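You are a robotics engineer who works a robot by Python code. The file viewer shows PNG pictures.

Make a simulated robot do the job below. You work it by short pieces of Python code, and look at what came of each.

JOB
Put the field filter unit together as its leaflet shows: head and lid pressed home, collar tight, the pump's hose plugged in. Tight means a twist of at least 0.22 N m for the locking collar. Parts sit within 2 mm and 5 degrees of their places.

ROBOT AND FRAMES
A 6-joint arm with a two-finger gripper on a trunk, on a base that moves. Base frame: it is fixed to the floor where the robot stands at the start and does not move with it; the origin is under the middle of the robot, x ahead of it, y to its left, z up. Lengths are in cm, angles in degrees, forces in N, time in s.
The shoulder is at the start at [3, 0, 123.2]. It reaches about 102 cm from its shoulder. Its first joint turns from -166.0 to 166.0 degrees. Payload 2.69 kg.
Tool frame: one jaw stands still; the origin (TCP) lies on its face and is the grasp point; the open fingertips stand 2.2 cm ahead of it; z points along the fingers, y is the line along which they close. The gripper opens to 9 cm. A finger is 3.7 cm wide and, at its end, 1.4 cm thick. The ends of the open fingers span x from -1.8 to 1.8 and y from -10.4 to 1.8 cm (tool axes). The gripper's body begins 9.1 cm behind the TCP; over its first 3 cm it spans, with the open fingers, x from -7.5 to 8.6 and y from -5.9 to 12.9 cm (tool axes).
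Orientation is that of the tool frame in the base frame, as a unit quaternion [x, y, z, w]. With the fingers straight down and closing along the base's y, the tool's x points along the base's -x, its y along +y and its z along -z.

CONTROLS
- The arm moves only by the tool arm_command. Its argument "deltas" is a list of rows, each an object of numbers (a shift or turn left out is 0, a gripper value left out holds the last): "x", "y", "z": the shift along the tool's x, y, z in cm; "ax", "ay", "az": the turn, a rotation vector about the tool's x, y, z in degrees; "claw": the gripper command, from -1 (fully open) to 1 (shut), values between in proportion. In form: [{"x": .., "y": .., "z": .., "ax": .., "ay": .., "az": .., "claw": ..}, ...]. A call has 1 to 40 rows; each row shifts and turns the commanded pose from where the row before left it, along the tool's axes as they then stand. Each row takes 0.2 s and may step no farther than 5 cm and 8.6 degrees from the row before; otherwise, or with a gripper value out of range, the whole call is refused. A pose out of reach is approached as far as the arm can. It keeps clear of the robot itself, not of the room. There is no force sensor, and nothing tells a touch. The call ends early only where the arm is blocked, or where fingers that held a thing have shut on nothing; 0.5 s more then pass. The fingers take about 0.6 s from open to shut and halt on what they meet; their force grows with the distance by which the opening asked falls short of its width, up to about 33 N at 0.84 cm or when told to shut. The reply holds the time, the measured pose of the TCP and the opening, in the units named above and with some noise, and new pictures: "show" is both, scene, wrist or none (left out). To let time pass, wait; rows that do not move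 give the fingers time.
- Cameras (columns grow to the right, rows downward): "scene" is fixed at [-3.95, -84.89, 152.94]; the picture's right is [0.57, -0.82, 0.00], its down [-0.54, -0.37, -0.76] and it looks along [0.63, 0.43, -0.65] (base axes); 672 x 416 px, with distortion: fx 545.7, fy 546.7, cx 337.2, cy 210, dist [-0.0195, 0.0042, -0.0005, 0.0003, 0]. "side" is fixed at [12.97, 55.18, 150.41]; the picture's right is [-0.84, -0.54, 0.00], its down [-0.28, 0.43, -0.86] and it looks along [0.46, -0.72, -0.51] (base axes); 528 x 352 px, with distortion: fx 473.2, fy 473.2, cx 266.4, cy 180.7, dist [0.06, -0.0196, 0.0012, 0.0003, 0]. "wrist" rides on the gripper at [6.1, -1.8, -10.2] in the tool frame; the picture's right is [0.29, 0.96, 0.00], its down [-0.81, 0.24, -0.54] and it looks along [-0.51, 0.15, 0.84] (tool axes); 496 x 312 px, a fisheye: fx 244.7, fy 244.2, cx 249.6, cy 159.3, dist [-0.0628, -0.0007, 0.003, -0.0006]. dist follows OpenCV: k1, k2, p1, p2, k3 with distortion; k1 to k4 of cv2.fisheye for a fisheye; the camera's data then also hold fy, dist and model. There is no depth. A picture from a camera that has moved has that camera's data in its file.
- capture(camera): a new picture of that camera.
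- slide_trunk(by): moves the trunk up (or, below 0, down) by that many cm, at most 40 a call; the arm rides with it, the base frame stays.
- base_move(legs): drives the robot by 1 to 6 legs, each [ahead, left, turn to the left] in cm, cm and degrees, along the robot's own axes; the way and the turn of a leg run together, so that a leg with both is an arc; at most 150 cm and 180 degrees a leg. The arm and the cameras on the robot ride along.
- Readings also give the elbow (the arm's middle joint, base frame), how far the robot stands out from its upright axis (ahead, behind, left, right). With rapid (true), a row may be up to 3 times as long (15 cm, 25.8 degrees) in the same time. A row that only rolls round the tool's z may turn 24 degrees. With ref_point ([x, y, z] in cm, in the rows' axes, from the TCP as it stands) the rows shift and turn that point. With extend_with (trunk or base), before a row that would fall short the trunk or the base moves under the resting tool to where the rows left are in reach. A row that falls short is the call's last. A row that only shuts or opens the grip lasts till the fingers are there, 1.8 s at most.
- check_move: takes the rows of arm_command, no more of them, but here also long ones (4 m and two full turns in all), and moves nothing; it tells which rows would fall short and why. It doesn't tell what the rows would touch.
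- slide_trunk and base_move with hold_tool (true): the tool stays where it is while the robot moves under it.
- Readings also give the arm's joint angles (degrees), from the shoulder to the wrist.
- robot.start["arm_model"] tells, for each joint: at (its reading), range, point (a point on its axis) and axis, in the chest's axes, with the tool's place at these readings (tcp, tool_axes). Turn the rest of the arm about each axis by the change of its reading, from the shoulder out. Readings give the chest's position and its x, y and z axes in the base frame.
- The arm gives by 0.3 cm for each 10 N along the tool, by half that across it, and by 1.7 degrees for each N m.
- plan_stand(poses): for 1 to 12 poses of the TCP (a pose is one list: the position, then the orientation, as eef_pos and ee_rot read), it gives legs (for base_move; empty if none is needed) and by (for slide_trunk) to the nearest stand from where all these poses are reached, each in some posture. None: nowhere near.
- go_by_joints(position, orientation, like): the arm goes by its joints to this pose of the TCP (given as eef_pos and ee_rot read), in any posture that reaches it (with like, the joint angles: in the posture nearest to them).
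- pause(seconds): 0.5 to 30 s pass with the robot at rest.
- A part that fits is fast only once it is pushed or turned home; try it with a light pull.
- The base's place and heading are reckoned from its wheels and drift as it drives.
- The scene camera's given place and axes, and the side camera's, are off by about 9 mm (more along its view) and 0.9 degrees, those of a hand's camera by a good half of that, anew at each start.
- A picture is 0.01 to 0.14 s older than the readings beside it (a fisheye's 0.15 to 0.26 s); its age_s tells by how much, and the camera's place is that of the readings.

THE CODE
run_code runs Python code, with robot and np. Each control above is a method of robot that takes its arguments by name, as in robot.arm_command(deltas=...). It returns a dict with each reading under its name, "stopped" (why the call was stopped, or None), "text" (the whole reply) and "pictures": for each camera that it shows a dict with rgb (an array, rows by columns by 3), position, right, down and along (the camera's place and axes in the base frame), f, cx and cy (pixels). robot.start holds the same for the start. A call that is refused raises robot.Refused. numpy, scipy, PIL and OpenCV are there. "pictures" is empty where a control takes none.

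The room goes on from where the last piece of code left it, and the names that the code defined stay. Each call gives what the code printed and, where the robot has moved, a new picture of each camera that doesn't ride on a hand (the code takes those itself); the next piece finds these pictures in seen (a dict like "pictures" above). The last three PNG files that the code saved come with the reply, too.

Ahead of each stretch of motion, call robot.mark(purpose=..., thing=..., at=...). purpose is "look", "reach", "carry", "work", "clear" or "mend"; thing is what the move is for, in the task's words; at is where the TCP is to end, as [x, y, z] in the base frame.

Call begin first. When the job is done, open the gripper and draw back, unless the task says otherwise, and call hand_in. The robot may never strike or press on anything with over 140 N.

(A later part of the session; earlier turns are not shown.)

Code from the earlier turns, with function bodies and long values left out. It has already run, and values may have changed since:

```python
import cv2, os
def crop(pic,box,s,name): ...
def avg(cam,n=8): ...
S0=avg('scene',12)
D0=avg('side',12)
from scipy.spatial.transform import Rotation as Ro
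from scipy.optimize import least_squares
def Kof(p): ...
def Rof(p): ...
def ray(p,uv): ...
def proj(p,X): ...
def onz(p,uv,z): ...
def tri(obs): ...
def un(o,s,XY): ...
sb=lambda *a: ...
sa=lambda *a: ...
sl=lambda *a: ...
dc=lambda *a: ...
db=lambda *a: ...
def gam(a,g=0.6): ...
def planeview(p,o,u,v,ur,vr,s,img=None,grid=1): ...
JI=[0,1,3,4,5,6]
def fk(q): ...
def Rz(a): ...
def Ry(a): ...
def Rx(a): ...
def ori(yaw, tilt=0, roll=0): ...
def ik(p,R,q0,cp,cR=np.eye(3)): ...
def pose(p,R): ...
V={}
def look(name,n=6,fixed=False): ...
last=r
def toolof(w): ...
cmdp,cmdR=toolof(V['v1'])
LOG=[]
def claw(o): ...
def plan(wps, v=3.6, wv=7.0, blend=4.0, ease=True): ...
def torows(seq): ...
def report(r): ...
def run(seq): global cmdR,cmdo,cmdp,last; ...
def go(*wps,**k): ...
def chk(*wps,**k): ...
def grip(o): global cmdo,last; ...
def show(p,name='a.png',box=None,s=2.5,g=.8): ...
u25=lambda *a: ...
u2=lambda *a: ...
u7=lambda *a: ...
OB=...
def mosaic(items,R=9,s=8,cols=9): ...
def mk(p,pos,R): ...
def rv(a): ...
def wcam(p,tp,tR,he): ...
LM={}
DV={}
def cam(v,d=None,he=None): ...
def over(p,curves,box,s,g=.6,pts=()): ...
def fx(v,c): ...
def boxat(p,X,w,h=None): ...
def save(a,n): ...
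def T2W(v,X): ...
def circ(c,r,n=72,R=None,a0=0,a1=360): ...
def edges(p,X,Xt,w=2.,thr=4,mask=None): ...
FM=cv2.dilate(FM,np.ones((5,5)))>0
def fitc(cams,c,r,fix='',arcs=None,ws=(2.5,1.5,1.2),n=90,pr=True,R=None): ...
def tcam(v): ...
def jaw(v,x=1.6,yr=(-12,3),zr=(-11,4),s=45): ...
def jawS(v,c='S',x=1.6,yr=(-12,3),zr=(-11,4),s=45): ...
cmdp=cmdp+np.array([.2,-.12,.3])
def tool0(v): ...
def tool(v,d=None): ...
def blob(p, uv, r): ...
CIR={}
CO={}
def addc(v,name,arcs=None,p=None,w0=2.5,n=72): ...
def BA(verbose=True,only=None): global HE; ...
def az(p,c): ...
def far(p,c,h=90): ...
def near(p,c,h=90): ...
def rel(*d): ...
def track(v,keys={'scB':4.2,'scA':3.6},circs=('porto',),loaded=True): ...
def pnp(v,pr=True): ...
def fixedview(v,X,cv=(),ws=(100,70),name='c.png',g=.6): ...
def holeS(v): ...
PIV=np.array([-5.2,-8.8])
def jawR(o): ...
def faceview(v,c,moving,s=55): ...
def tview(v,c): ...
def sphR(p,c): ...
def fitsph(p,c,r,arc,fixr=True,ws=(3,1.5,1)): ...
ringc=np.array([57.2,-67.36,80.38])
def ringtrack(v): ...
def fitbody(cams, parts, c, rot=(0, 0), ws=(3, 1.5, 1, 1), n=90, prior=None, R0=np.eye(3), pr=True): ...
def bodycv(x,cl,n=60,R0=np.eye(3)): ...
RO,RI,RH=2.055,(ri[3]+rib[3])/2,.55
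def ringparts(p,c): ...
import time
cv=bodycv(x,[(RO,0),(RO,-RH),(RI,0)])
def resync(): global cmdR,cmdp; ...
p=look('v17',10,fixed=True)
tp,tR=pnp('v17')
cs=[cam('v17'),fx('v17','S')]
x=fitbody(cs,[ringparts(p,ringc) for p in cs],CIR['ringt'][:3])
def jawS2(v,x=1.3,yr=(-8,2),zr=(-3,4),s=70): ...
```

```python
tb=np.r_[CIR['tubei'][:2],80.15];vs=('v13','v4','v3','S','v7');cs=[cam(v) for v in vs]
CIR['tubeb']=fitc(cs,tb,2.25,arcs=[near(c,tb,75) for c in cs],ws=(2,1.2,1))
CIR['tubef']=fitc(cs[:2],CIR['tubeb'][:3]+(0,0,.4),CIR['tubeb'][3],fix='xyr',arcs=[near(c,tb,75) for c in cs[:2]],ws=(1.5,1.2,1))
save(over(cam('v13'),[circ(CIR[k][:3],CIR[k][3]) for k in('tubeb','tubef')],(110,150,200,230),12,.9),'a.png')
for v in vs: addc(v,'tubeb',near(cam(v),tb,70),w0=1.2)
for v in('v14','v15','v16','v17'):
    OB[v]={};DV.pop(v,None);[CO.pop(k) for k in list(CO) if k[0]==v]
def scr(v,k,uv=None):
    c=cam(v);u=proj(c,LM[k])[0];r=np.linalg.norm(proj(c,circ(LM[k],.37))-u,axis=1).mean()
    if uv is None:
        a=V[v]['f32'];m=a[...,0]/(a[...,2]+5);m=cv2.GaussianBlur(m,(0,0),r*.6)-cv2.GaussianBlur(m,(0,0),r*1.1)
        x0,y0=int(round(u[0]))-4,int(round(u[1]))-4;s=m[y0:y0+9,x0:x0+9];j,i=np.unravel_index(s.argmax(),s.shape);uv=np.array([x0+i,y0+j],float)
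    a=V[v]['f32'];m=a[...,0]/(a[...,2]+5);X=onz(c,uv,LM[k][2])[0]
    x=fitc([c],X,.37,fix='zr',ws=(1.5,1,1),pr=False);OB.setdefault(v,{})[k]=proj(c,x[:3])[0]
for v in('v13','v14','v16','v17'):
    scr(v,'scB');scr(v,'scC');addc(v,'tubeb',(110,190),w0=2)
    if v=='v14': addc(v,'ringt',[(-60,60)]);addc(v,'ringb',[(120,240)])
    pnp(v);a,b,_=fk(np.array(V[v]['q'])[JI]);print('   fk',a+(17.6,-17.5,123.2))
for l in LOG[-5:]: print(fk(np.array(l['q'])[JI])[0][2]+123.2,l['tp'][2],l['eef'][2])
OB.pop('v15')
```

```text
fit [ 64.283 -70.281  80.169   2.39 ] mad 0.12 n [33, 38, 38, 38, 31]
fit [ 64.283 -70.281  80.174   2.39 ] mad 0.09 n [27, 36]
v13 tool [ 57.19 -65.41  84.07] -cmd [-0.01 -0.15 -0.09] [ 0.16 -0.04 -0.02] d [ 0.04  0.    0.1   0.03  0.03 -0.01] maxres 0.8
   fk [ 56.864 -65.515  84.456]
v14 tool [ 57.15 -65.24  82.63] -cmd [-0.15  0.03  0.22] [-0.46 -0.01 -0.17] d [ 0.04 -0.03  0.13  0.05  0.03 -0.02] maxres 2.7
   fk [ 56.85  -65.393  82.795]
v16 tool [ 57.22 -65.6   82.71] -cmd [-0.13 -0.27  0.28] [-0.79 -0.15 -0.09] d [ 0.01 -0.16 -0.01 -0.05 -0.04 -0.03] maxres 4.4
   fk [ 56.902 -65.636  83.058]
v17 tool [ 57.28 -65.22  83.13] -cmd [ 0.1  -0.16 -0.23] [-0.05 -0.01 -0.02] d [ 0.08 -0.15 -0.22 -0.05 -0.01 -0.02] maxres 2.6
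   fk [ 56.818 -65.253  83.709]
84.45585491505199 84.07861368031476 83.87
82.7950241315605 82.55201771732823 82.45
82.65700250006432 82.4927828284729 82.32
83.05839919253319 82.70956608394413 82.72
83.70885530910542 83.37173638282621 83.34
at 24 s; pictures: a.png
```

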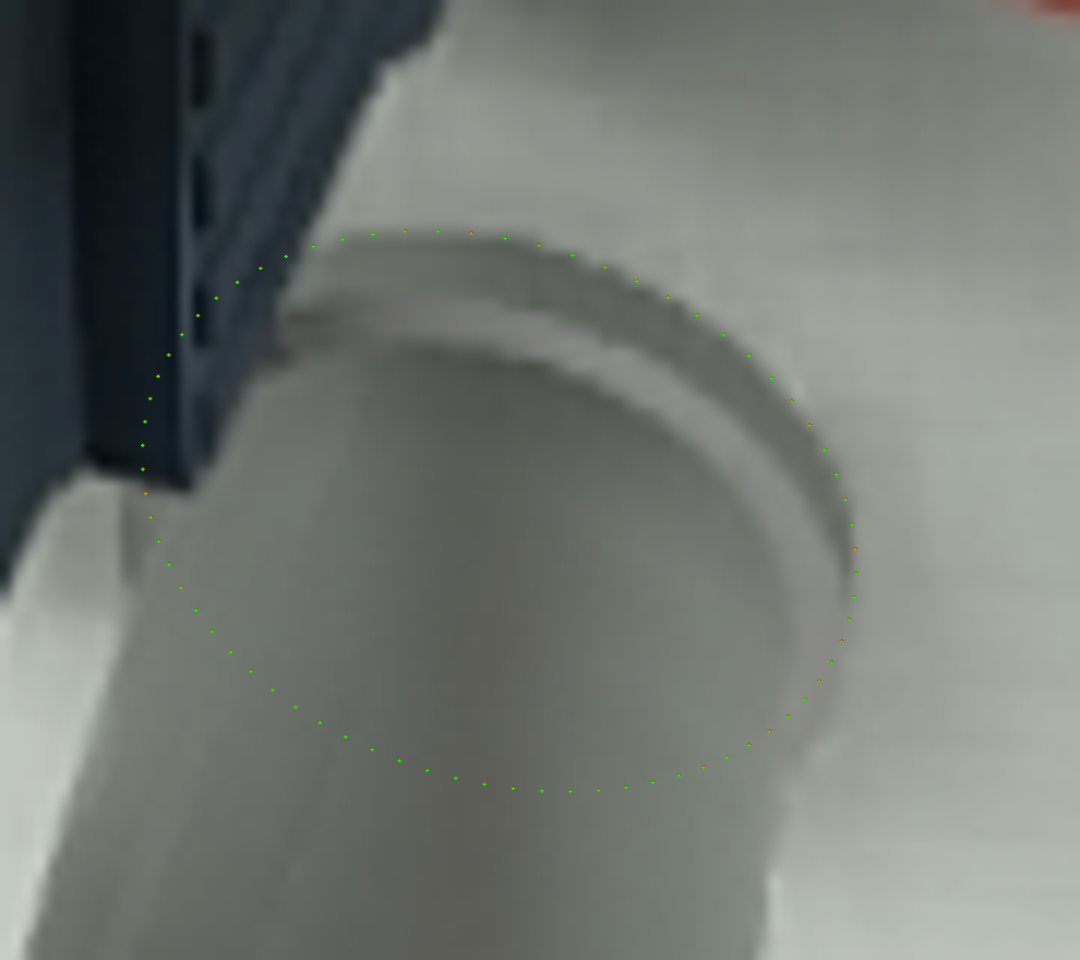

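```python
ZT=80.17
def cyls():
    L=[(LM['hole'][:2],3.3,81,88.7),(LM['hole'][:2],2.47,88.7,90.5),(CIR['porto'][:2],.9,81,85)]
    return L+EXTRA
EXTRA=[(CIR['tubeb'][:2],1.97,ZT,91.3),(CIR['colo'][:2],2.97,ZT,82.6)]
def cast(p,uv):
    d=ray(p,uv);o=p['position'];t=np.where(d[:,2]<-.02,(ZT+.6-o[2])/d[:,2],300.)
    X=o+d*t[:,None];e1=LM['tFL']-LM['tFR'];e2=LM['tBR']-LM['tFR']
    offt=((X-LM['tFR'])@e1/np.linalg.norm(e1)<-1)|((X-LM['tFR'])@e2/np.linalg.norm(e2)<-1);t=np.where(offt&(d[:,2]<-.02),-o[2]/d[:,2],t)
    a,b,c=LM['lfBL'],LM['lfBR'],LM['lfTL'];n=np.cross(b-a,c-a);tl=((a-o)@n)/(d@n);Y=o+d*tl[:,None]-a
    s1=Y@(b-a)/((b-a)@(b-a));s2=Y@(c-a)/((c-a)@(c-a));t=np.where((tl>0)&(tl<t)&(s1>-1.1)&(s1<1)&(s2>0)&(s2<1),tl,t)
    for cxy,r,z0,z1 in cyls():
        q=o[:2]-cxy;A=(d[:,:2]**2).sum(1);B=d[:,:2]@q;D=B*B-A*(q@q-r*r);tc=(-B-np.sqrt(np.maximum(D,0)))/A;z=o[2]+tc*d[:,2]
        t=np.where((D>0)&(tc>0)&(z>z0)&(z<z1)&(tc<t),tc,t)
        tc=(z1-o[2])/d[:,2];t=np.where((tc>0)&(tc<t)&(np.linalg.norm(q+d[:,:2]*tc[:,None],axis=1)<r),tc,t)
    return o+d*t[:,None]
def handmask(v,extra=True):
    m=FM.astype(np.uint8).copy();p=tcam(v);J=jawR(V[v]['open']);pv=np.r_[0,PIV]
    for z0 in np.arange(-10,1.5,.5):
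        X=np.array([pv+J@(np.array([x,y,z])-pv) for x in(-1.9,0,1.9) for y in(-4.6,-6.7) for z in(z0,z0+.6)]);cv2.fillConvexPoly(m,cv2.convexHull(proj(p,X).astype(np.int32)),1)
    cv2.circle(m,(50,290),62,1,-1)
    if extra: cv2.circle(m,(203,128),extra if extra is not True else 48,1,-1)
    yy,xx=np.mgrid[:312,:496];m[np.hypot(xx-249.6,yy-159.3)>246]=1
    return cv2.dilate(m,np.ones((11,11)))>0
def gray(p):
    g=np.log(p['f32'].mean(2)+12);g=g-cv2.GaussianBlur(g,(0,0),4);return np.clip(128+260*cv2.GaussianBlur(g,(0,0),.6),0,255).astype(np.uint8)
def flow(a,b,extra=True,pr=True):
    V[b]['loaded']=True;V[b].pop('t0',None);DV[b]=np.zeros(6)
    ca=cam(a);ga,gb=gray(V[a]),gray(V[b]);ma,mb=handmask(a,extra),handmask(b,extra)
    u=cv2.goodFeaturesToTrack(ga,400,.004,5,mask=(~ma).astype(np.uint8),blockSize=5)[:,0];X=cast(ca,u)
    g=proj(cam(b),X).astype(np.float32)
    w,s_,_=cv2.calcOpticalFlowPyrLK(ga,gb,u.reshape(-1,1,2),g.reshape(-1,1,2).copy(),winSize=(11,11),maxLevel=1,flags=cv2.OPTFLOW_USE_INITIAL_FLOW);w=w[:,0]
    ok=(s_[:,0]>0)&(np.linalg.norm(w-g,axis=1)<7)&(w[:,0]>4)&(w[:,0]<491)&(w[:,1]>4)&(w[:,1]<307);ok[ok]&=~mb[w[ok,1].astype(int),w[ok,0].astype(int)]
    X,w=X[ok],w[ok]
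    f=lambda d:np.r_[d/np.array([.15]*3+[.15]*3),((proj(cam(b,d),X)-w)/.25).ravel()]
    s=least_squares(f,np.zeros(6),loss='soft_l1');s=least_squares(f,s.x,loss='cauchy');DV[b]=s.x;tp,tR=tool(b)
    if pr: print(a,'->',b,'n',len(X),'mad',(np.median(abs(s.fun))*.25).round(2),'tool',tp.round(2),'-cmd',(tp-V[b]['cmdp']).round(2),Ro.from_matrix(tR@V[b]['cmdR'].T).as_rotvec(degrees=True).round(2),'d',s.x.round(2))
    return tp,tR
for v in('v14','v16','v17'): flow('v13',v)
flow('v14','v16');flow('v13','v17')
for v in('v16','v17'):
    cs=[cam(v),fx(v,'S')]
    parts=[[(RO,0,(-45,60)),(RO,-.5,(110,225))],[(RO,0,(-40,80)),(RO,-.5,(115,225))]]
    x=fitbody(cs,parts,CIR['ringt'][:3]);tp,tR=tool(v);print(tR.T@(x[:3]-tp))
```

```text
v13 -> v14 n 241 mad 0.1 tool [ 57.14 -65.25  82.61] -cmd [-0.16  0.02  0.21] [-0.19 -0.15 -0.13] d [ 0.04 -0.04  0.11  0.33 -0.11  0.02]
v13 -> v16 n 218 mad 0.1 tool [ 57.19 -65.41  82.41] -cmd [-0.16 -0.08 -0.02] [-0.48 -0.08 -0.16] d [-0.01  0.03 -0.3   0.26  0.03 -0.09]
v13 -> v17 n 237 mad 0.09 tool [ 57.23 -65.19  83.15] -cmd [ 0.05 -0.14 -0.21] [-0.36 -0.02 -0.07] d [ 0.04 -0.12 -0.21 -0.36 -0.02 -0.07]
v14 -> v16 n 232 mad 0.08 tool [ 57.17 -65.41  82.41] -cmd [-0.18 -0.08 -0.02] [-0.47 -0.12 -0.18] d [-0.04  0.03 -0.3   0.27 -0.   -0.11]
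v13 -> v17 n 237 mad 0.09 tool [ 57.23 -65.19  83.15] -cmd [ 0.05 -0.14 -0.21] [-0.36 -0.02 -0.07] d [ 0.04 -0.12 -0.21 -0.36 -0.02 -0.07]
body [ 57.19 -67.3   80.92   1.86   1.9 ] mad 0.24 114
[-0.031 -2.025  1.305]
body [ 57.32 -67.23  80.69  -0.89  -1.32] mad 0.12 106
[-0.09  -2.276  2.24 ]
at 24 s; pictures: none, as the robot has not moved
```

```python
for a,b in(('v13','v14'),('v14','v16'),('v14','v17'),('v13','v17')):
  for c in 'SD':
    pa,pb=fx(a,c),fx(b,c);ga,gb=gray(pa),gray(pb)
    T=np.array([(1.4,.5,2.1),(7.5,-1.6,-9.5),(0,2,-3),(0,8,-10)]) if c=='S' else np.array([(-1.7,2,-3),(-3,8,-9.5),(2,2,-9.3)])
    u=proj(pa,T2W(a,T)).astype(np.float32);g=proj(pb,T2W(b,T)).astype(np.float32)
    w,s_,_=cv2.calcOpticalFlowPyrLK(ga,gb,u.reshape(-1,1,2),g.reshape(-1,1,2).copy(),winSize=(9,9),maxLevel=0,flags=cv2.OPTFLOW_USE_INITIAL_FLOW)
    print(a,b,c,(w[:,0]-g).round(2).tolist())
print([(v,V[v]['age_s'],V[v]['S']['age_s'],V[v]['D']['age_s']) for v in('v13','v14','v15','v16','v17')])
p=cam('S');print(proj(p,[(57,-65,81),(58,-65,81),(57,-64,81),(57,-65,82)]));p=cam('D');print(proj(p,[(57,-65,81),(58,-65,81),(57,-64,81),(57,-65,82)]))
```

```text
v13 v14 S [[0.5699999928474426, -9.579999923706055], [0.4399999976158142, 0.1899999976158142], [2.7200000286102295, -5.440000057220459], [9.210000038146973, 2.9100000858306885]]
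v13 v14 D [[2.7200000286102295, 3.640000104904175], [-1.090000033378601, 0.8799999952316284], [0.019999999552965164, -0.18000000715255737]]
v14 v16 S [[1.399999976158142, -1.3799999952316284], [3.390000104904175, -1.1200000047683716], [0.5, -1.5399999618530273], [1.7200000286102295, -1.350000023841858]]
v14 v16 D [[0.14000000059604645, -0.7699999809265137], [0.6200000047683716, -1.0199999809265137], [0.14000000059604645, -1.5199999809265137]]
v14 v17 S [[2.940000057220459, 0.09000000357627869], [0.3700000047683716, 3.990000009536743], [-0.9200000166893005, -0.07000000029802322], [2.049999952316284, 2.700000047683716]]
v14 v17 D [[0.36000001430511475, 1.2200000286102295], [0.5899999737739563, -0.949999988079071], [-0.27000001072883606, -0.6399999856948853]]
v13 v17 S [[-0.47999998927116394, -1.7400000095367432], [3.0199999809265137, -0.7599999904632568], [0.6000000238418579, -3.7200000286102295], [4.420000076293945, -3.700000047683716]]
v13 v17 D [[0.18000000715255737, -1.0099999904632568], [0.25999999046325684, -0.6100000143051147], [-0.3700000047683716, -0.7599999904632568]]
[('v13', 0.191, 0.016, 0.027), ('v14', 0.206, 0.031, 0.042), ('v15', 0.205, 0.03, 0.041), ('v16', 0.205, 0.03, 0.041), ('v17', 0.2, 0.026, 0.036)]
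[[441.782 293.954]
 [444.401 290.263]
 [436.541 291.369]
 [442.565 290.133]]
[[359.521 168.457]
 [356.441 167.609]
 [358.184 169.812]
 [359.832 165.556]]
at 24 s; pictures: none, as the robot has not moved
```

```python
def settle(t=.5):
    global last
    last=robot.pause(seconds=t);report(last)
robot.mark(purpose='mend',thing='red seal ring',at=[57.33,-65.35,82.4])
Rr=ori(0,0,-8);cmdo=3.3
go(((57.3,-65.25,83.2),ori(0,0,-7),4.5),v=5,wv=5,ease=False)
go(((57.33,-65.33,82.6),Rr,4.5),((57.33,-65.35,82.0),Rr,4.15),v=.31,wv=5,blend=0,ease=False)
settle();p=look('v18',fixed=True);tp,tR=flow('v13','v18');show(p,'a.png',(100,60,300,210),6);fixedview('v18',ringc,ws=(60,50))
RP=[[(RO,0,(-45,60)),(RO,-.5,(110,225))],[(RO,0,(-40,80)),(RO,-.5,(115,225))]]
def ringpose(v,t=None):
    tp,tR=tool(v);x=fitbody([cam(v),fx(v,'S')],RP,CIR['ringt'][:3] if t is None else tp+tR@np.array(t));print('in tool',tR.T@(x[:3]-tp));return x
ringpose('v18')
```

```text
t 24.9 cmd [ 57.3  -65.25  83.2 ] eef-cmd [-0.08  0.12 -0.14] cam-cmd [-0.09 -0.01  0.1 ] rot [-0.  0. -0.] [-0.04  0.03 -0.09] open 4.51 q [54.5, 65.9, 0.0, 80.8, 6.5, 38.8, -59.4] chest [17.65, -17.46, 123.23]  
t 26.3 cmd [ 57.33 -65.35  82.  ] eef-cmd [-0.01 -0.28  0.35] cam-cmd [-0.04 -0.27  0.45] rot [-1.12  0.02 -0.23] [-1.29  0.09 -0.37] open 4.14 q [54.6, 67.3, 0.0, 79.2, 6.3, 39.0, -59.0] chest [17.42, -17.32, 123.09]  
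t 26.8 cmd [ 57.33 -65.35  82.  ] eef-cmd [ 0.   -0.28  0.34] cam-cmd [-0.04 -0.26  0.44] rot [-1.23  0.02 -0.23] [-1.37  0.11 -0.38] open 4.14 q [54.6, 67.3, 0.0, 79.3, 6.2, 38.9, -58.9] chest [17.42, -17.32, 123.09]  
v13 -> v18 n 236 mad 0.09 tool [ 57.28 -65.62  82.44] -cmd [-0.05 -0.27  0.44] [-1.39 -0.03 -0.31] d [-0.03 -0.    0.05 -0.09 -0.09 -0.01]
body [ 57.32 -67.45  80.69  -0.73  -1.18] mad 0.12 107
in tool [-0.051 -2.02   1.533]
at 27 s; pictures: scene, side, a.png, c.png
```

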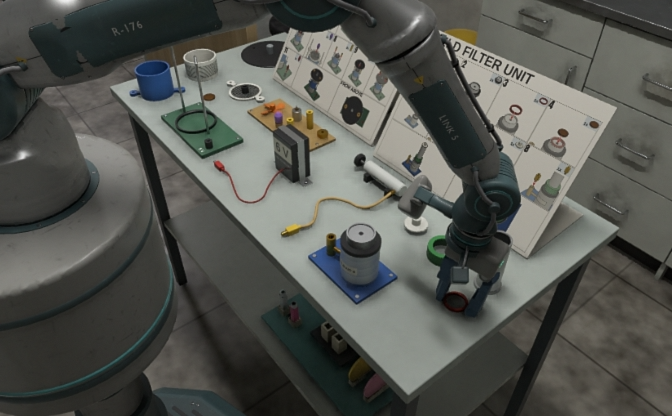

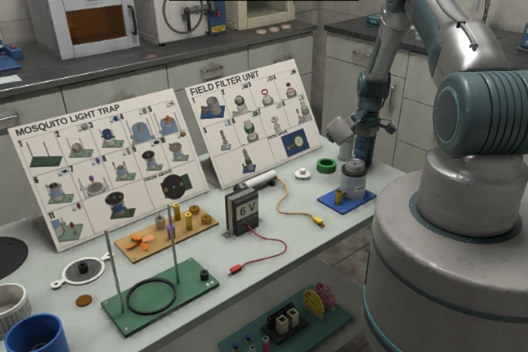

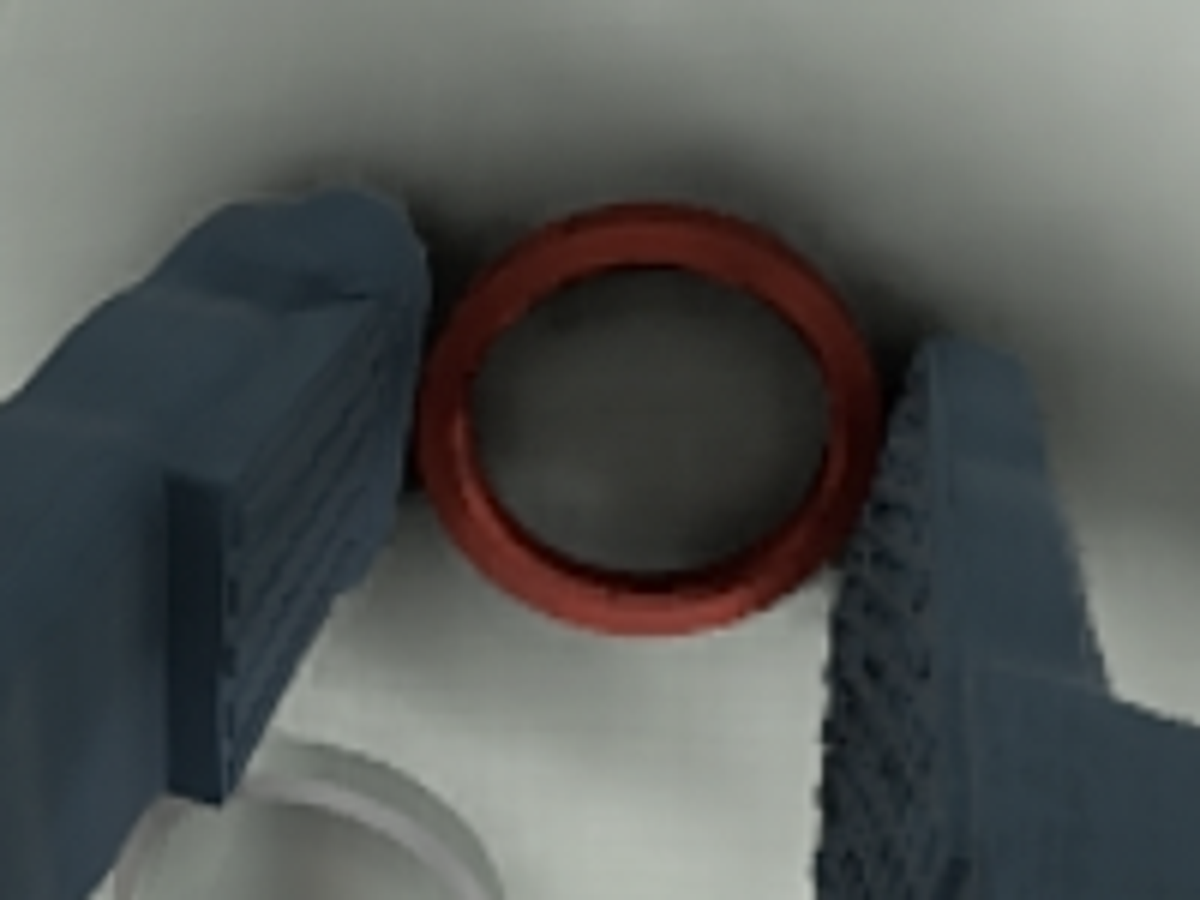

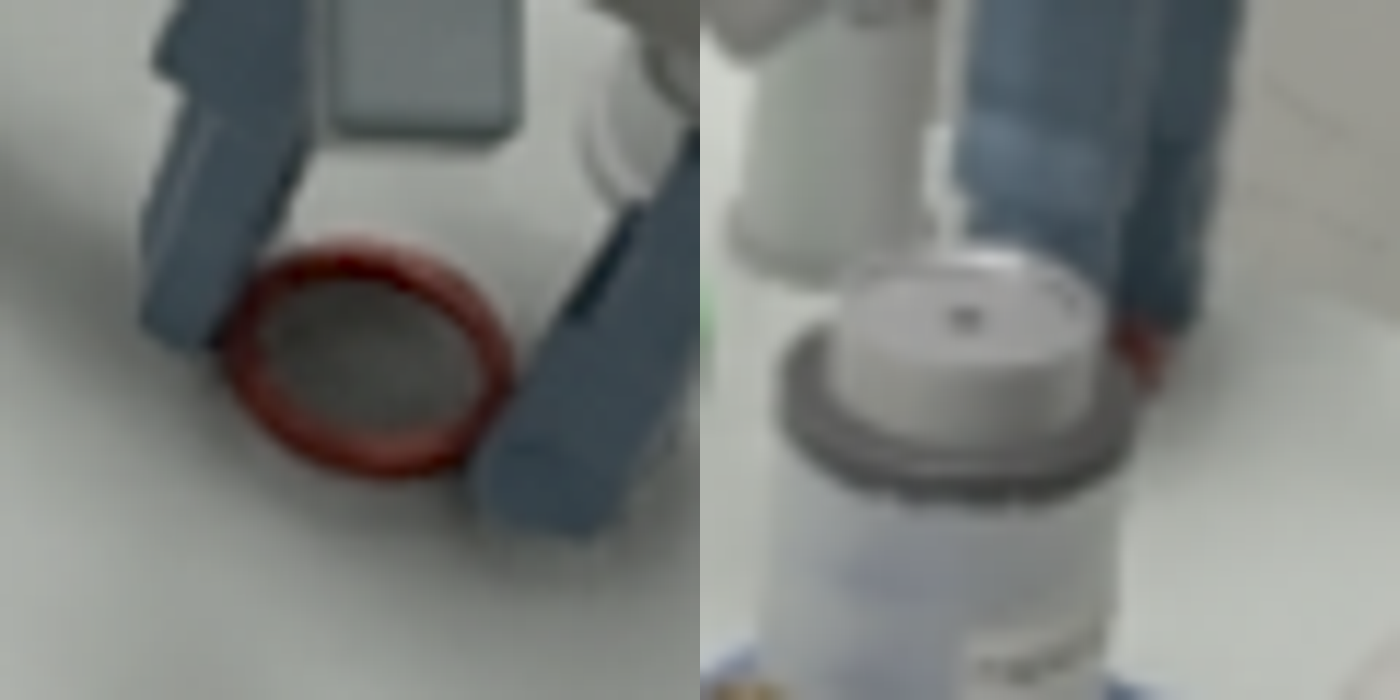

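```python
grip(3.65);settle()
p=look('v19',fixed=True);tp,tR=flow('v18','v19');show(p,'a.png',(100,60,300,210),6);fixedview('v19',ringc,ws=(60,50));ringpose('v19')
```

```text
t 27.4 cmd [ 57.33 -65.35  82.  ] eef-cmd [-0.13 -0.19  0.41] cam-cmd [-0.02 -0.44  0.61] rot [-1.12 -0.09 -0.35] [-1.15 -0.03 -0.43] open 3.84 q [54.7, 67.4, 0.0, 78.9, 6.4, 39.3, -59.0] chest [17.38, -17.44, 123.17]  
t 27.9 cmd [ 57.33 -65.35  82.  ] eef-cmd [-0.12 -0.19  0.45] cam-cmd [-0.01 -0.43  0.65] rot [-1.23  0.15 -0.45] [-1.2   0.03 -0.46] open 3.84 q [54.6, 67.3, 0.0, 78.9, 6.2, 39.4, -58.9] chest [17.37, -17.43, 123.17]  
v18 -> v19 n 265 mad 0.07 tool [ 57.31 -65.78  82.53] -cmd [-0.02 -0.43  0.53] [-1.24 -0.06 -0.46] d [ 0.04 -0.12 -0.02 -0.02 -0.14 -0.  ]
body [ 57.3  -67.56  80.77   0.56  -0.65] mad 0.13 110
in tool [ 0.    -1.977  1.542]
at 28 s; pictures: scene, side, a.png, c.png
```

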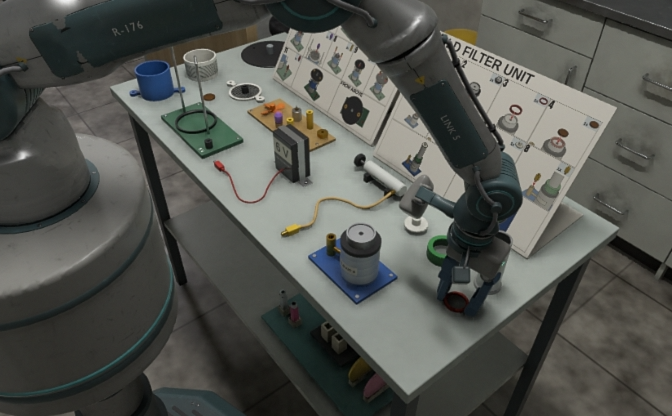

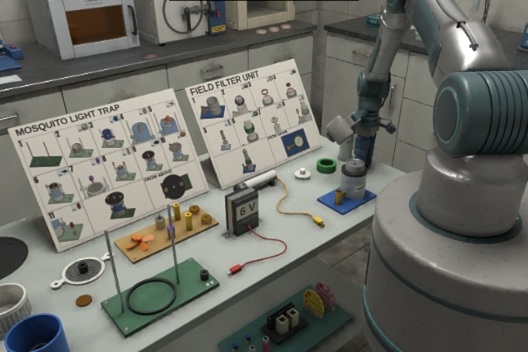

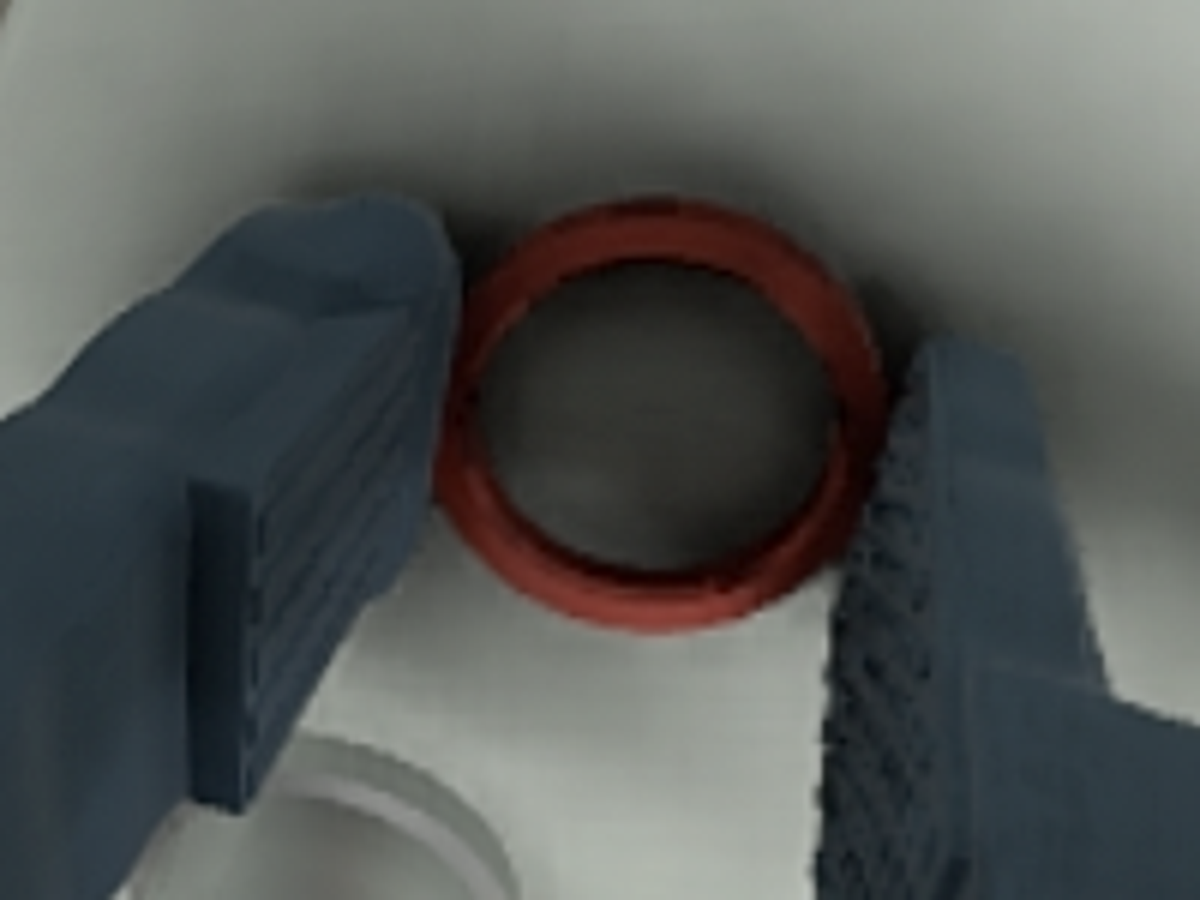

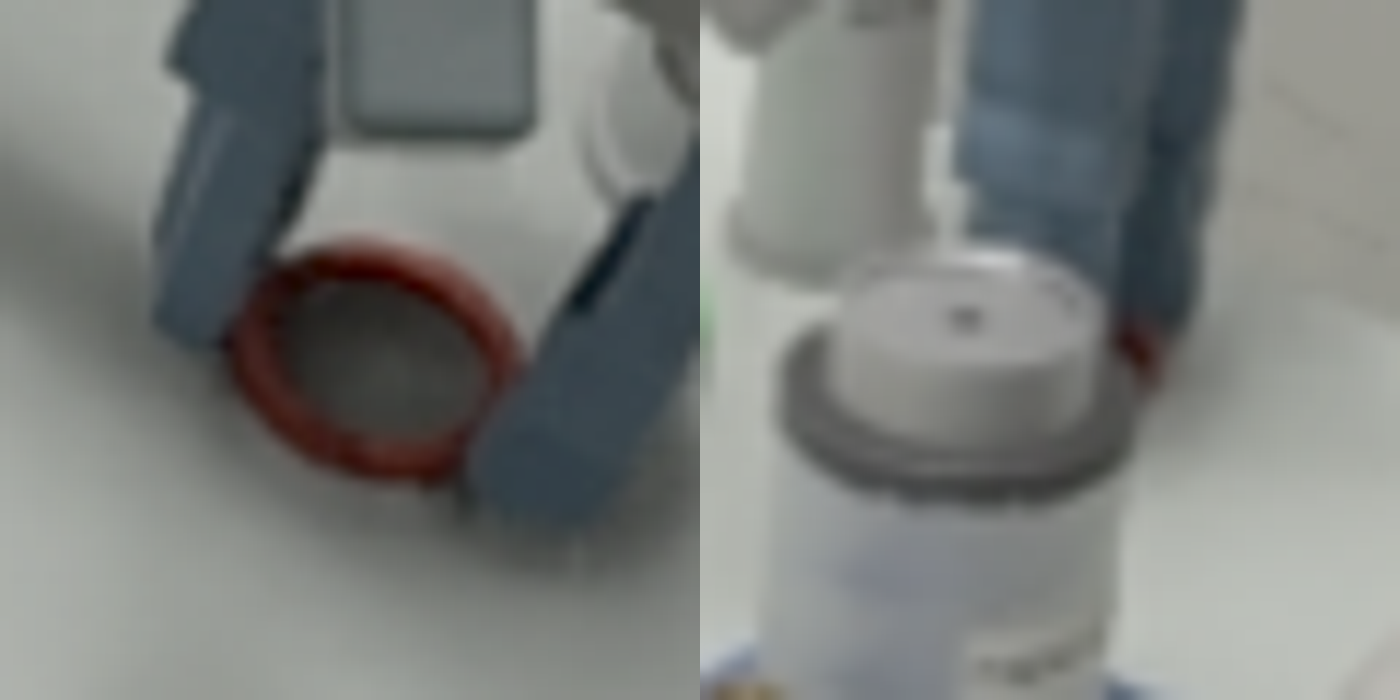

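```python
robot.mark(purpose='carry',thing='red seal ring',at=[53.1,-48.7,93.0])
go((rel(0,-.25,.6),ori(0,0,-7)),(rel(0,-.25,1.8),),v=.4,blend=0,ease=False)
settle();p=look('v20',fixed=True);tp,tR=flow('v13','v20');show(p,'a.png',(100,60,300,210),6);fixedview('v20',ringc,ws=(60,50));x=ringpose('v20',(0,-1.98,1.55))
```

```text
t 29.1 cmd [ 57.33 -65.6   83.8 ] eef-cmd [ 0.01  0.12 -0.45] cam-cmd [-0.07 -0.1  -0.33] rot [ 0.11  0.01 -0.23] [ 0.17  0.   -0.21] open 3.61 q [54.7, 66.0, 0.0, 79.9, 6.6, 39.9, -59.5] chest [17.78, -17.58, 123.17] STOP stopped in row 5: the held thing left the tool; the commanded pose is now the measured one
time_s: 29.1
eef_pos: [57.34, -65.48, 83.35]
ee_rot: [0.002, 0.998, 0.062, 0.0]
opening: 3.61
joint angles: [54.7, 66.0, 0.0, 79.9, 6.6, 39.9, -59.5]
elbow: [43.0, -48.76, 136.12]
joints allow a turn about the tool's z of: [230.0, -110.0]
trunk travel left (down, up): [-30.1, 23.9]
robot x, y, heading: [17.29, -17.5, 0.4]
stands out: [48.5, 27.0, 27.0, 57.9]
chest position: [17.78, -17.58, 123.17]
chest axes: [[1.0, 0.0066, -0.0024], [-0.0066, 1.0, 0.0029], [0.0025, -0.0029, 1.0]]
stopped in row 5: the held thing left the tool; the commanded pose is now the measured one
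Traceback (most recent call last):
  File "code41", line 3, in <module>
    go((rel(0,-.25,.6),ori(0,0,-7)),(rel(0,-.25,1.8),),v=.4,blend=0,ease=False)
    ~~^^^^^^^^^^^^^^^^^^^^^^^^^^^^^^^^^^^^^^^^^^^^^^^^^^^^^^^^^^^^^^^^^^^^^^^^^
  File "code10", line 54, in go
    def go(*wps,**k): return run(plan(wps,**k))
                             ~~~^^^^^^^^^^^^^^^
  File "code10", line 52, in run
    if r['stopped']: print(r['text']);raise RuntimeError('stopped')
                                      ^^^^^^^^^^^^^^^^^^^^^^^^^^^^^
RuntimeError: stopped
at 29 s; pictures: scene, side
```

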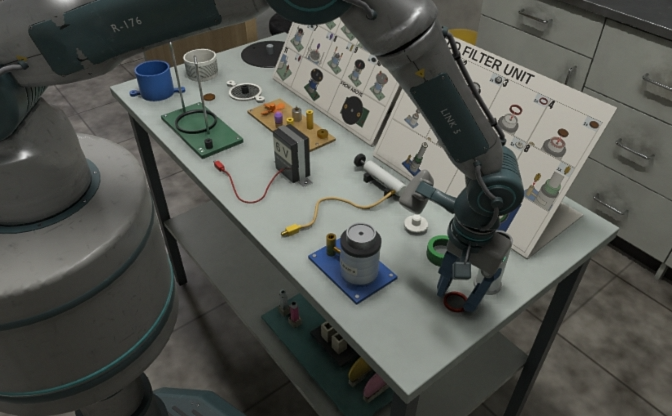

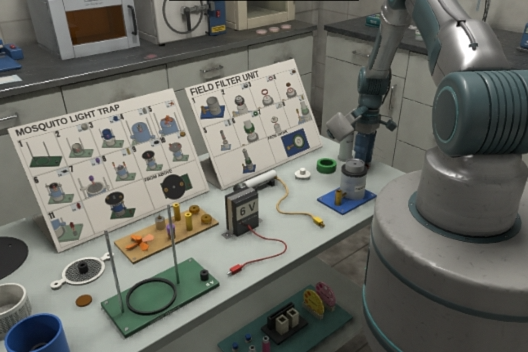

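```python
resync()
p=look('v20',fixed=True);tp,tR=flow('v13','v20');show(p,'a.png',(100,60,300,210),6);fixedview('v20',ringc,ws=(60,50));x=ringpose('v20')
```

```text
v13 -> v20 n 267 mad 0.1 tool [ 57.33 -65.62  83.19] -cmd [ 0.05  0.01 -0.24] [-0.16 -0.11  0.01] d [ 0.03 -0.03 -0.22 -0.16 -0.11  0.01]
body [ 57.32 -67.5   80.71  -0.66  -0.77] mad 0.12 114
in tool [ 0.012 -2.166  2.228]
at 29 s; pictures: a.png, c.png
```

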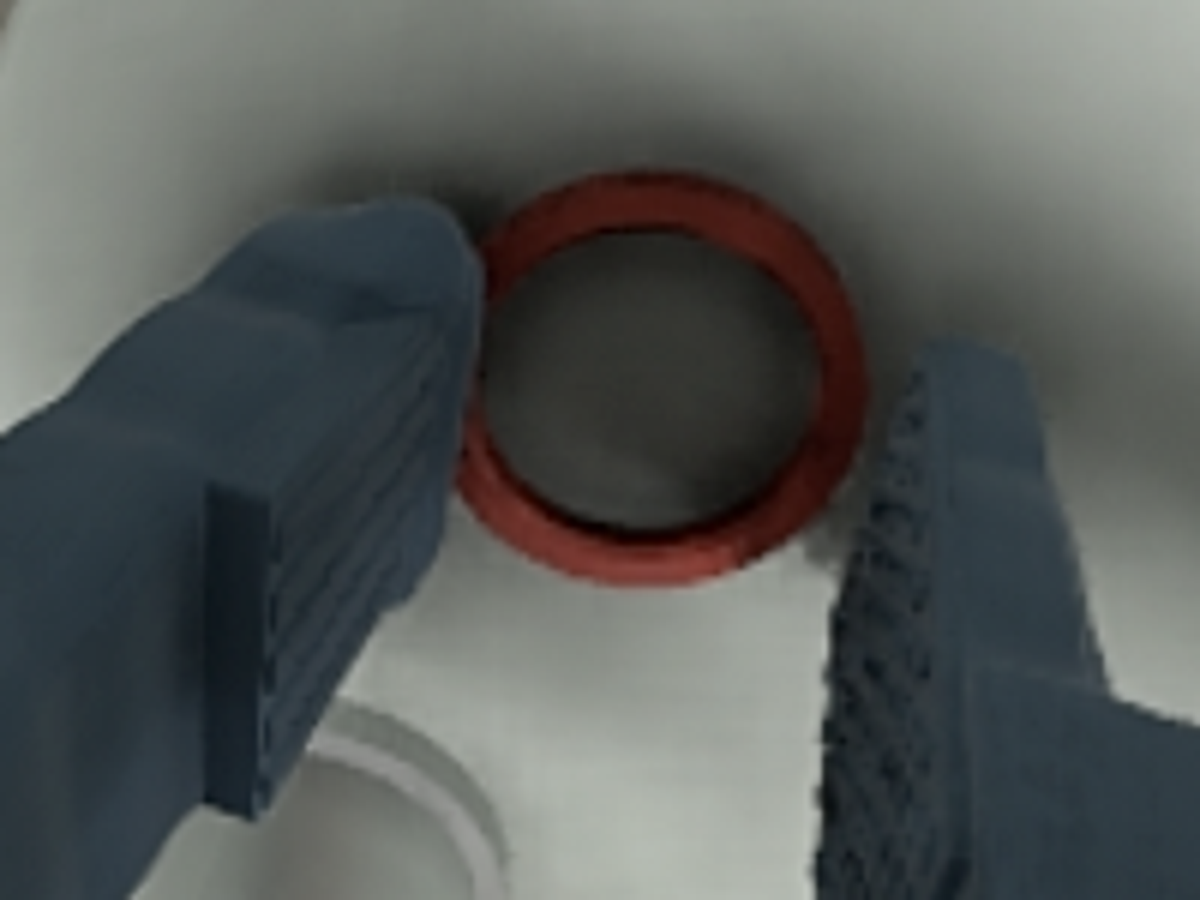

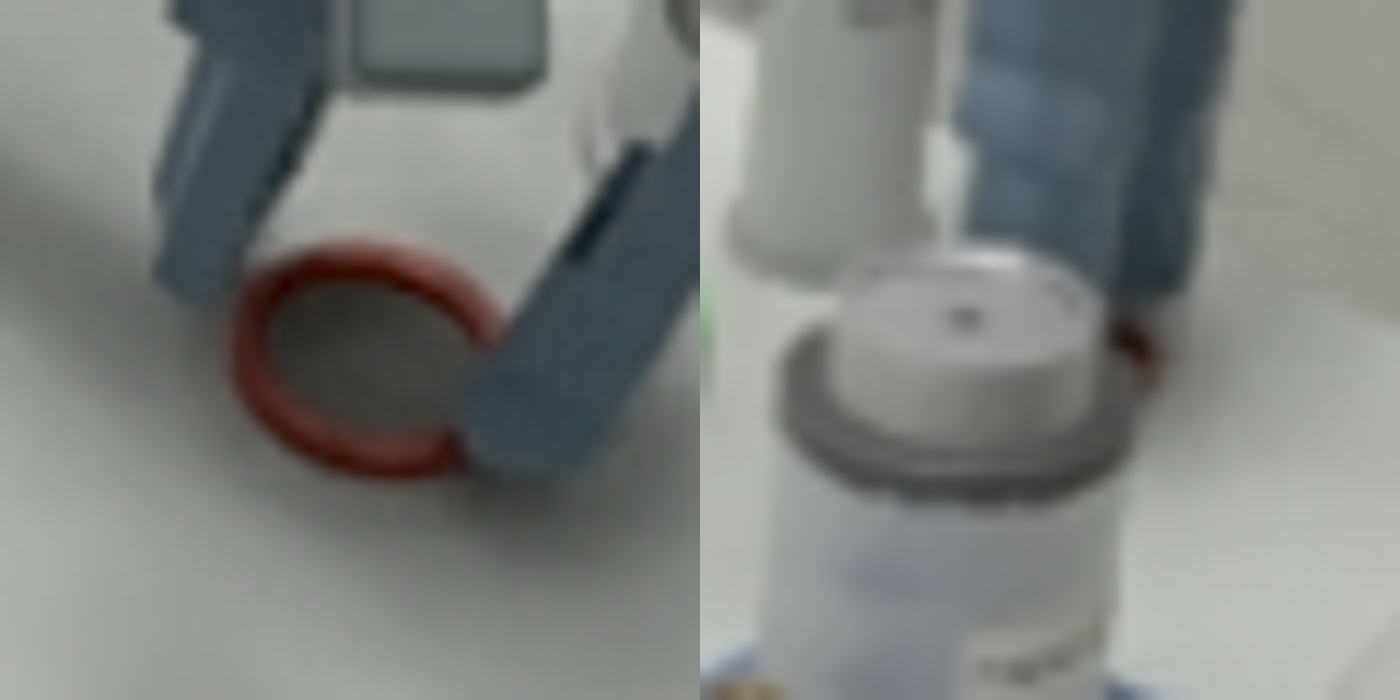

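```python
def fitline(p,a,b,z=None,w=3):
    z=ZT if z is None else z
    a=np.r_[a[:2],z];b=np.r_[b[:2],z];t=np.linspace(0,1,40)[:,None];X=a+(b-a)*t
    e,nn,ok=edges(p,X,X+(b-a)*1e-3,w,mask=FM if p['model']=='fisheye' else None);return onz(p,e,z)
E0=LM['tFR'].copy();ed=LM['tBR']-E0;ed[2]=0;ed/=np.linalg.norm(ed);en=np.array([ed[1],-ed[0],0]);print(ed,en,np.degrees(np.arctan2(ed[1],ed[0])))
for v in('v13','v18','v20','v3','S'):
    X=fitline(cam(v),E0+ed*8,E0+ed*19);s=(X-E0)@ed;d=(X-E0)@en;print(v,len(X),np.median(d).round(2),np.polyfit(s-18,d,1).round(3))
rc=np.array([57.32,-67.5,ZT]);print((rc-E0)@ed,(rc-E0)@en)
save(planeview(cam('v20'),[0,0,ZT],[0,-1,0],[-1,0,0],(58,80),(-68,-46),45,gam(V['v20']['rgb'])),'a.png')
```

```text
[ 0.957 -0.29   0.   ] [-0.29  -0.957  0.   ] -16.845806826108223
v13 18 0.06 [0.003 0.069]
v18 18 0.03 [0.002 0.034]
v20 18 0.06 [0.003 0.058]
v3 38 0.07 [-0.009 -0.005]
S 40 0.24 [-0.002  0.229]
18.35184410069825 -7.2479698062285784
at 29 s; pictures: a.png
```

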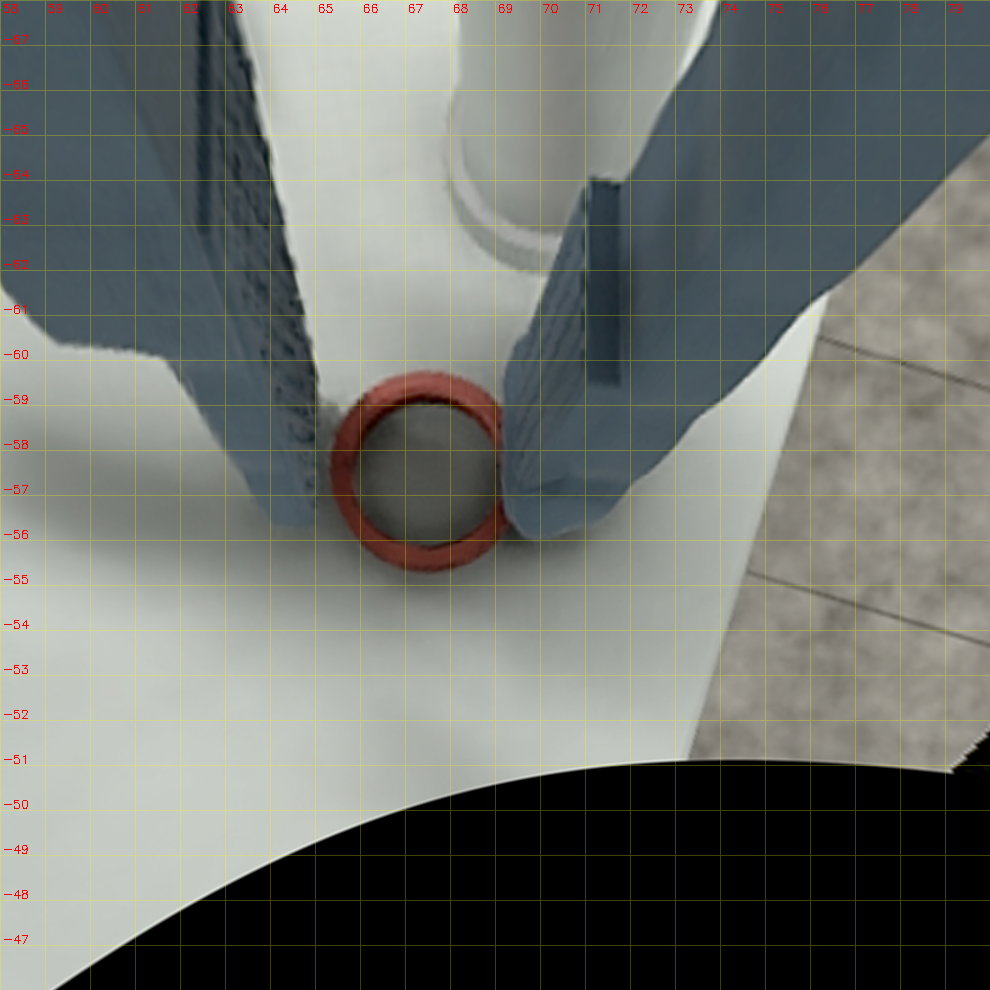

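```python
def sil(v,c):
    a=V[v][c]['f32'];b=(S0 if c=='S' else D0)['f32'];m=np.abs(a-b).max(2)>9
    if c=='S': m[200:,:140]=True
    m=cv2.morphologyEx(m.astype(np.uint8),cv2.MORPH_CLOSE,np.ones((5,5)));return m>0
gx,gy,gz=np.arange(-12,12.1,.5),np.arange(-11,16.1,.5),np.arange(-22,-7.9,.5)
G=np.stack(np.meshgrid(gx,gy,gz,indexing='ij'),-1);Gf=G.reshape(-1,3)
def hull(views):
    miss=np.zeros(len(Gf))
    for v,c in views:
        m=sil(v,c);u=np.round(proj(fx(v,c),T2W(v,Gf))).astype(int);ok=(u[:,0]>=0)&(u[:,0]<m.shape[1])&(u[:,1]>=0)&(u[:,1]<m.shape[0])
        miss[ok]+=~m[u[ok,1],u[ok,0]]
    return (miss<=1).reshape(G.shape[:3])
HV=[(v,'S') for v in('v1','v2','v3','v4','v7','v12','v13','v20')]+[(v,'D') for v in('v3','v4','v5','v7','v12','v13','v20')]
HU=hull(HV)
def showhull():
    t=[]
    for z in(-9,-10,-11,-12,-13,-14,-16,-18):
        a=HU[:,:,list(gz).index(z)].astype(np.uint8)*200+30;a=cv2.cvtColor(cv2.resize(a,None,fx=6,fy=6,interpolation=0),cv2.COLOR_GRAY2RGB)
        for g in range(-10,16,5):
            cv2.line(a,(int((g+11)*12+3),0),(int((g+11)*12+3),400),(255,0,0) if g==0 else (0,120,0),1);cv2.line(a,(0,int((g+12)*12+3)),(400,int((g+12)*12+3)),(255,0,0) if g==0 else (0,120,0),1)
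        cv2.putText(a,'z %d (y right, x down)'%z,(4,14),0,.5,(255,255,0),1);t.append(a)
    save(np.vstack([np.hstack(t[:4]),np.hstack(t[4:])]),'a.png')
showhull();fixedview('v12',T2W('v12',(0,4,-11)),ws=(190,130),g=.55)
```

```text
at 29 s; pictures: a.png, c.png
```

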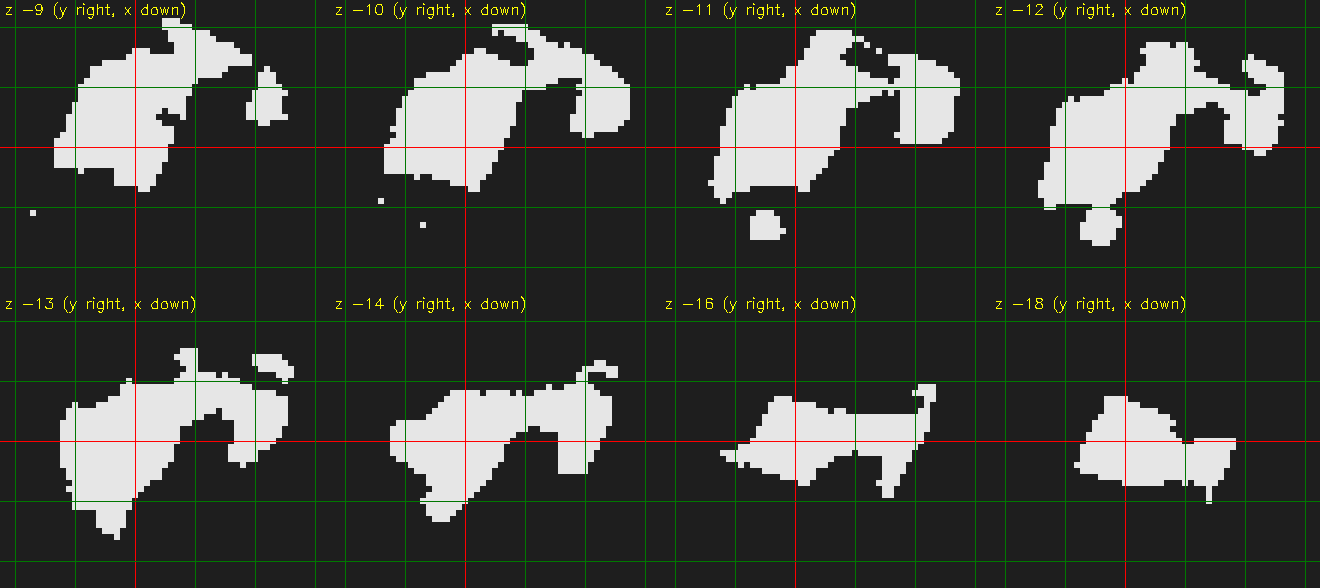

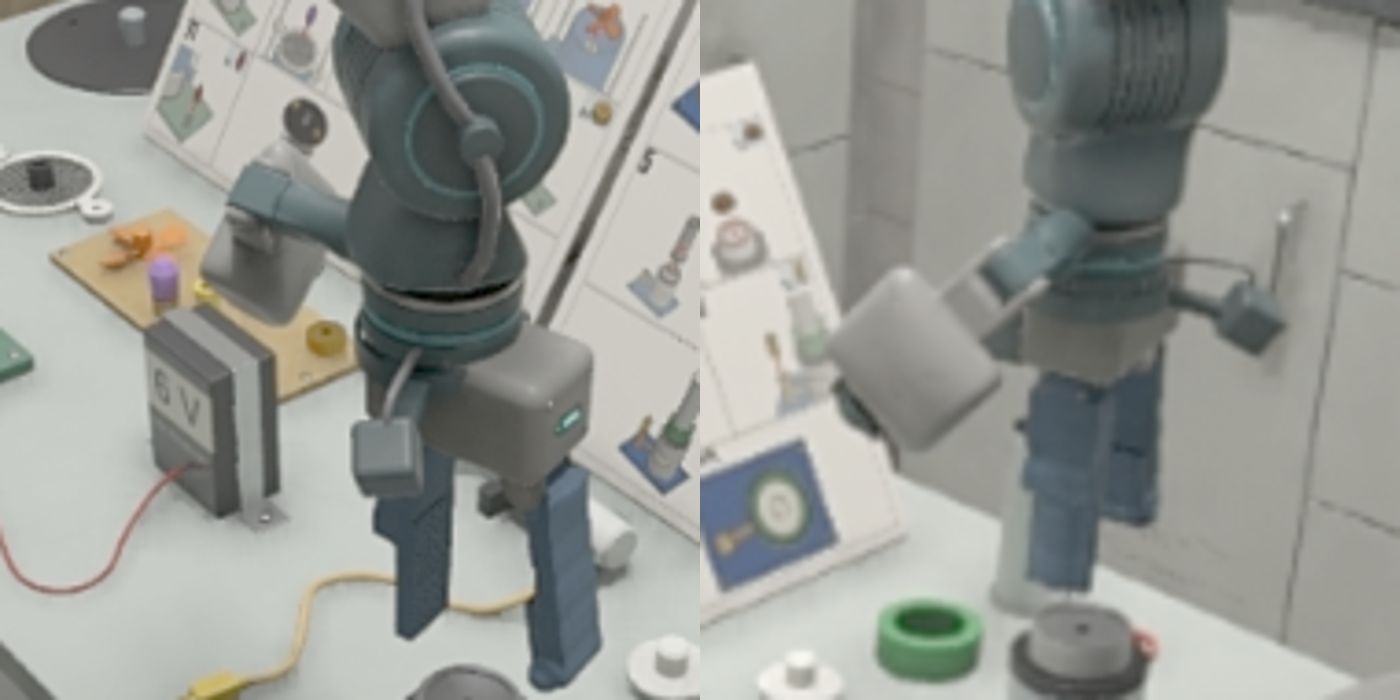

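```python
TIP=np.array([0,0,2.17]);cmdo=3.65;YW=-16.85
def tippose(d,h,roll,o=None,s=18.35,r=2.07):
    R=ori(YW,0,-roll);t=E0+ed*s+en*(d+.05-r);t[2]=ZT+h;return (t-R@TIP,R,o)
robot.mark(purpose='mend',thing='red seal ring',at=list(tippose(-1.65,.1,13)[0]))
go(tippose(-7.65,.7,4,5.4),tippose(-7.55,.1,4),tippose(-3.6,.1,4),v=1.0,blend=.2)
settle();p=look('v21',fixed=True);show(p,'a.png');fixedview('v21',ringc+(-1,-4,0),ws=(80,50))
V['v21']['loaded']=True;scr('v21','scB');scr('v21','scC');addc('v21','tubeb',(110,190));tp,tR=pnp('v21');x=ringpose('v21',(0,-2.04,1.65));print('tip',tp+tR@TIP,(x[:3]-E0)@en)
```

```text
t 31.9 cmd [ 56.8  -69.2   82.43] eef-cmd [-0.04  0.21  0.17] cam-cmd [0.04 0.01 0.33] rot [-0.09 -0.21  0.05] [ 0.01 -0.16 -0.01] open 5.33 q [56.5, 67.9, 0.0, 76.6, 5.2, 37.8, -43.5] chest [17.77, -17.6, 123.17]  
t 32.4 cmd [ 56.8  -69.2   82.43] eef-cmd [-0.04  0.21  0.14] cam-cmd [0.05 0.01 0.31] rot [-0.09 -0.21  0.05] [ 0.04 -0.14 -0.01] open 5.33 q [56.5, 68.0, 0.0, 76.5, 5.2, 37.9, -43.5] chest [17.78, -17.61, 123.17]  
v21 tool [ 56.9  -69.11  82.68] -cmd [0.09 0.1  0.25] [ 0.02 -0.15 -0.04] d [ 0.09 -0.02  0.03  0.04  0.02 -0.05] maxres 1.3
body [ 56.54 -71.05  80.66  -0.25  -1.67] mad 0.13 109
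in tool [-0.216 -2.104  1.884]
tip [ 56.947 -68.962  80.52 ] -3.621773954179538
at 32 s; pictures: scene, side, a.png, c.png
```

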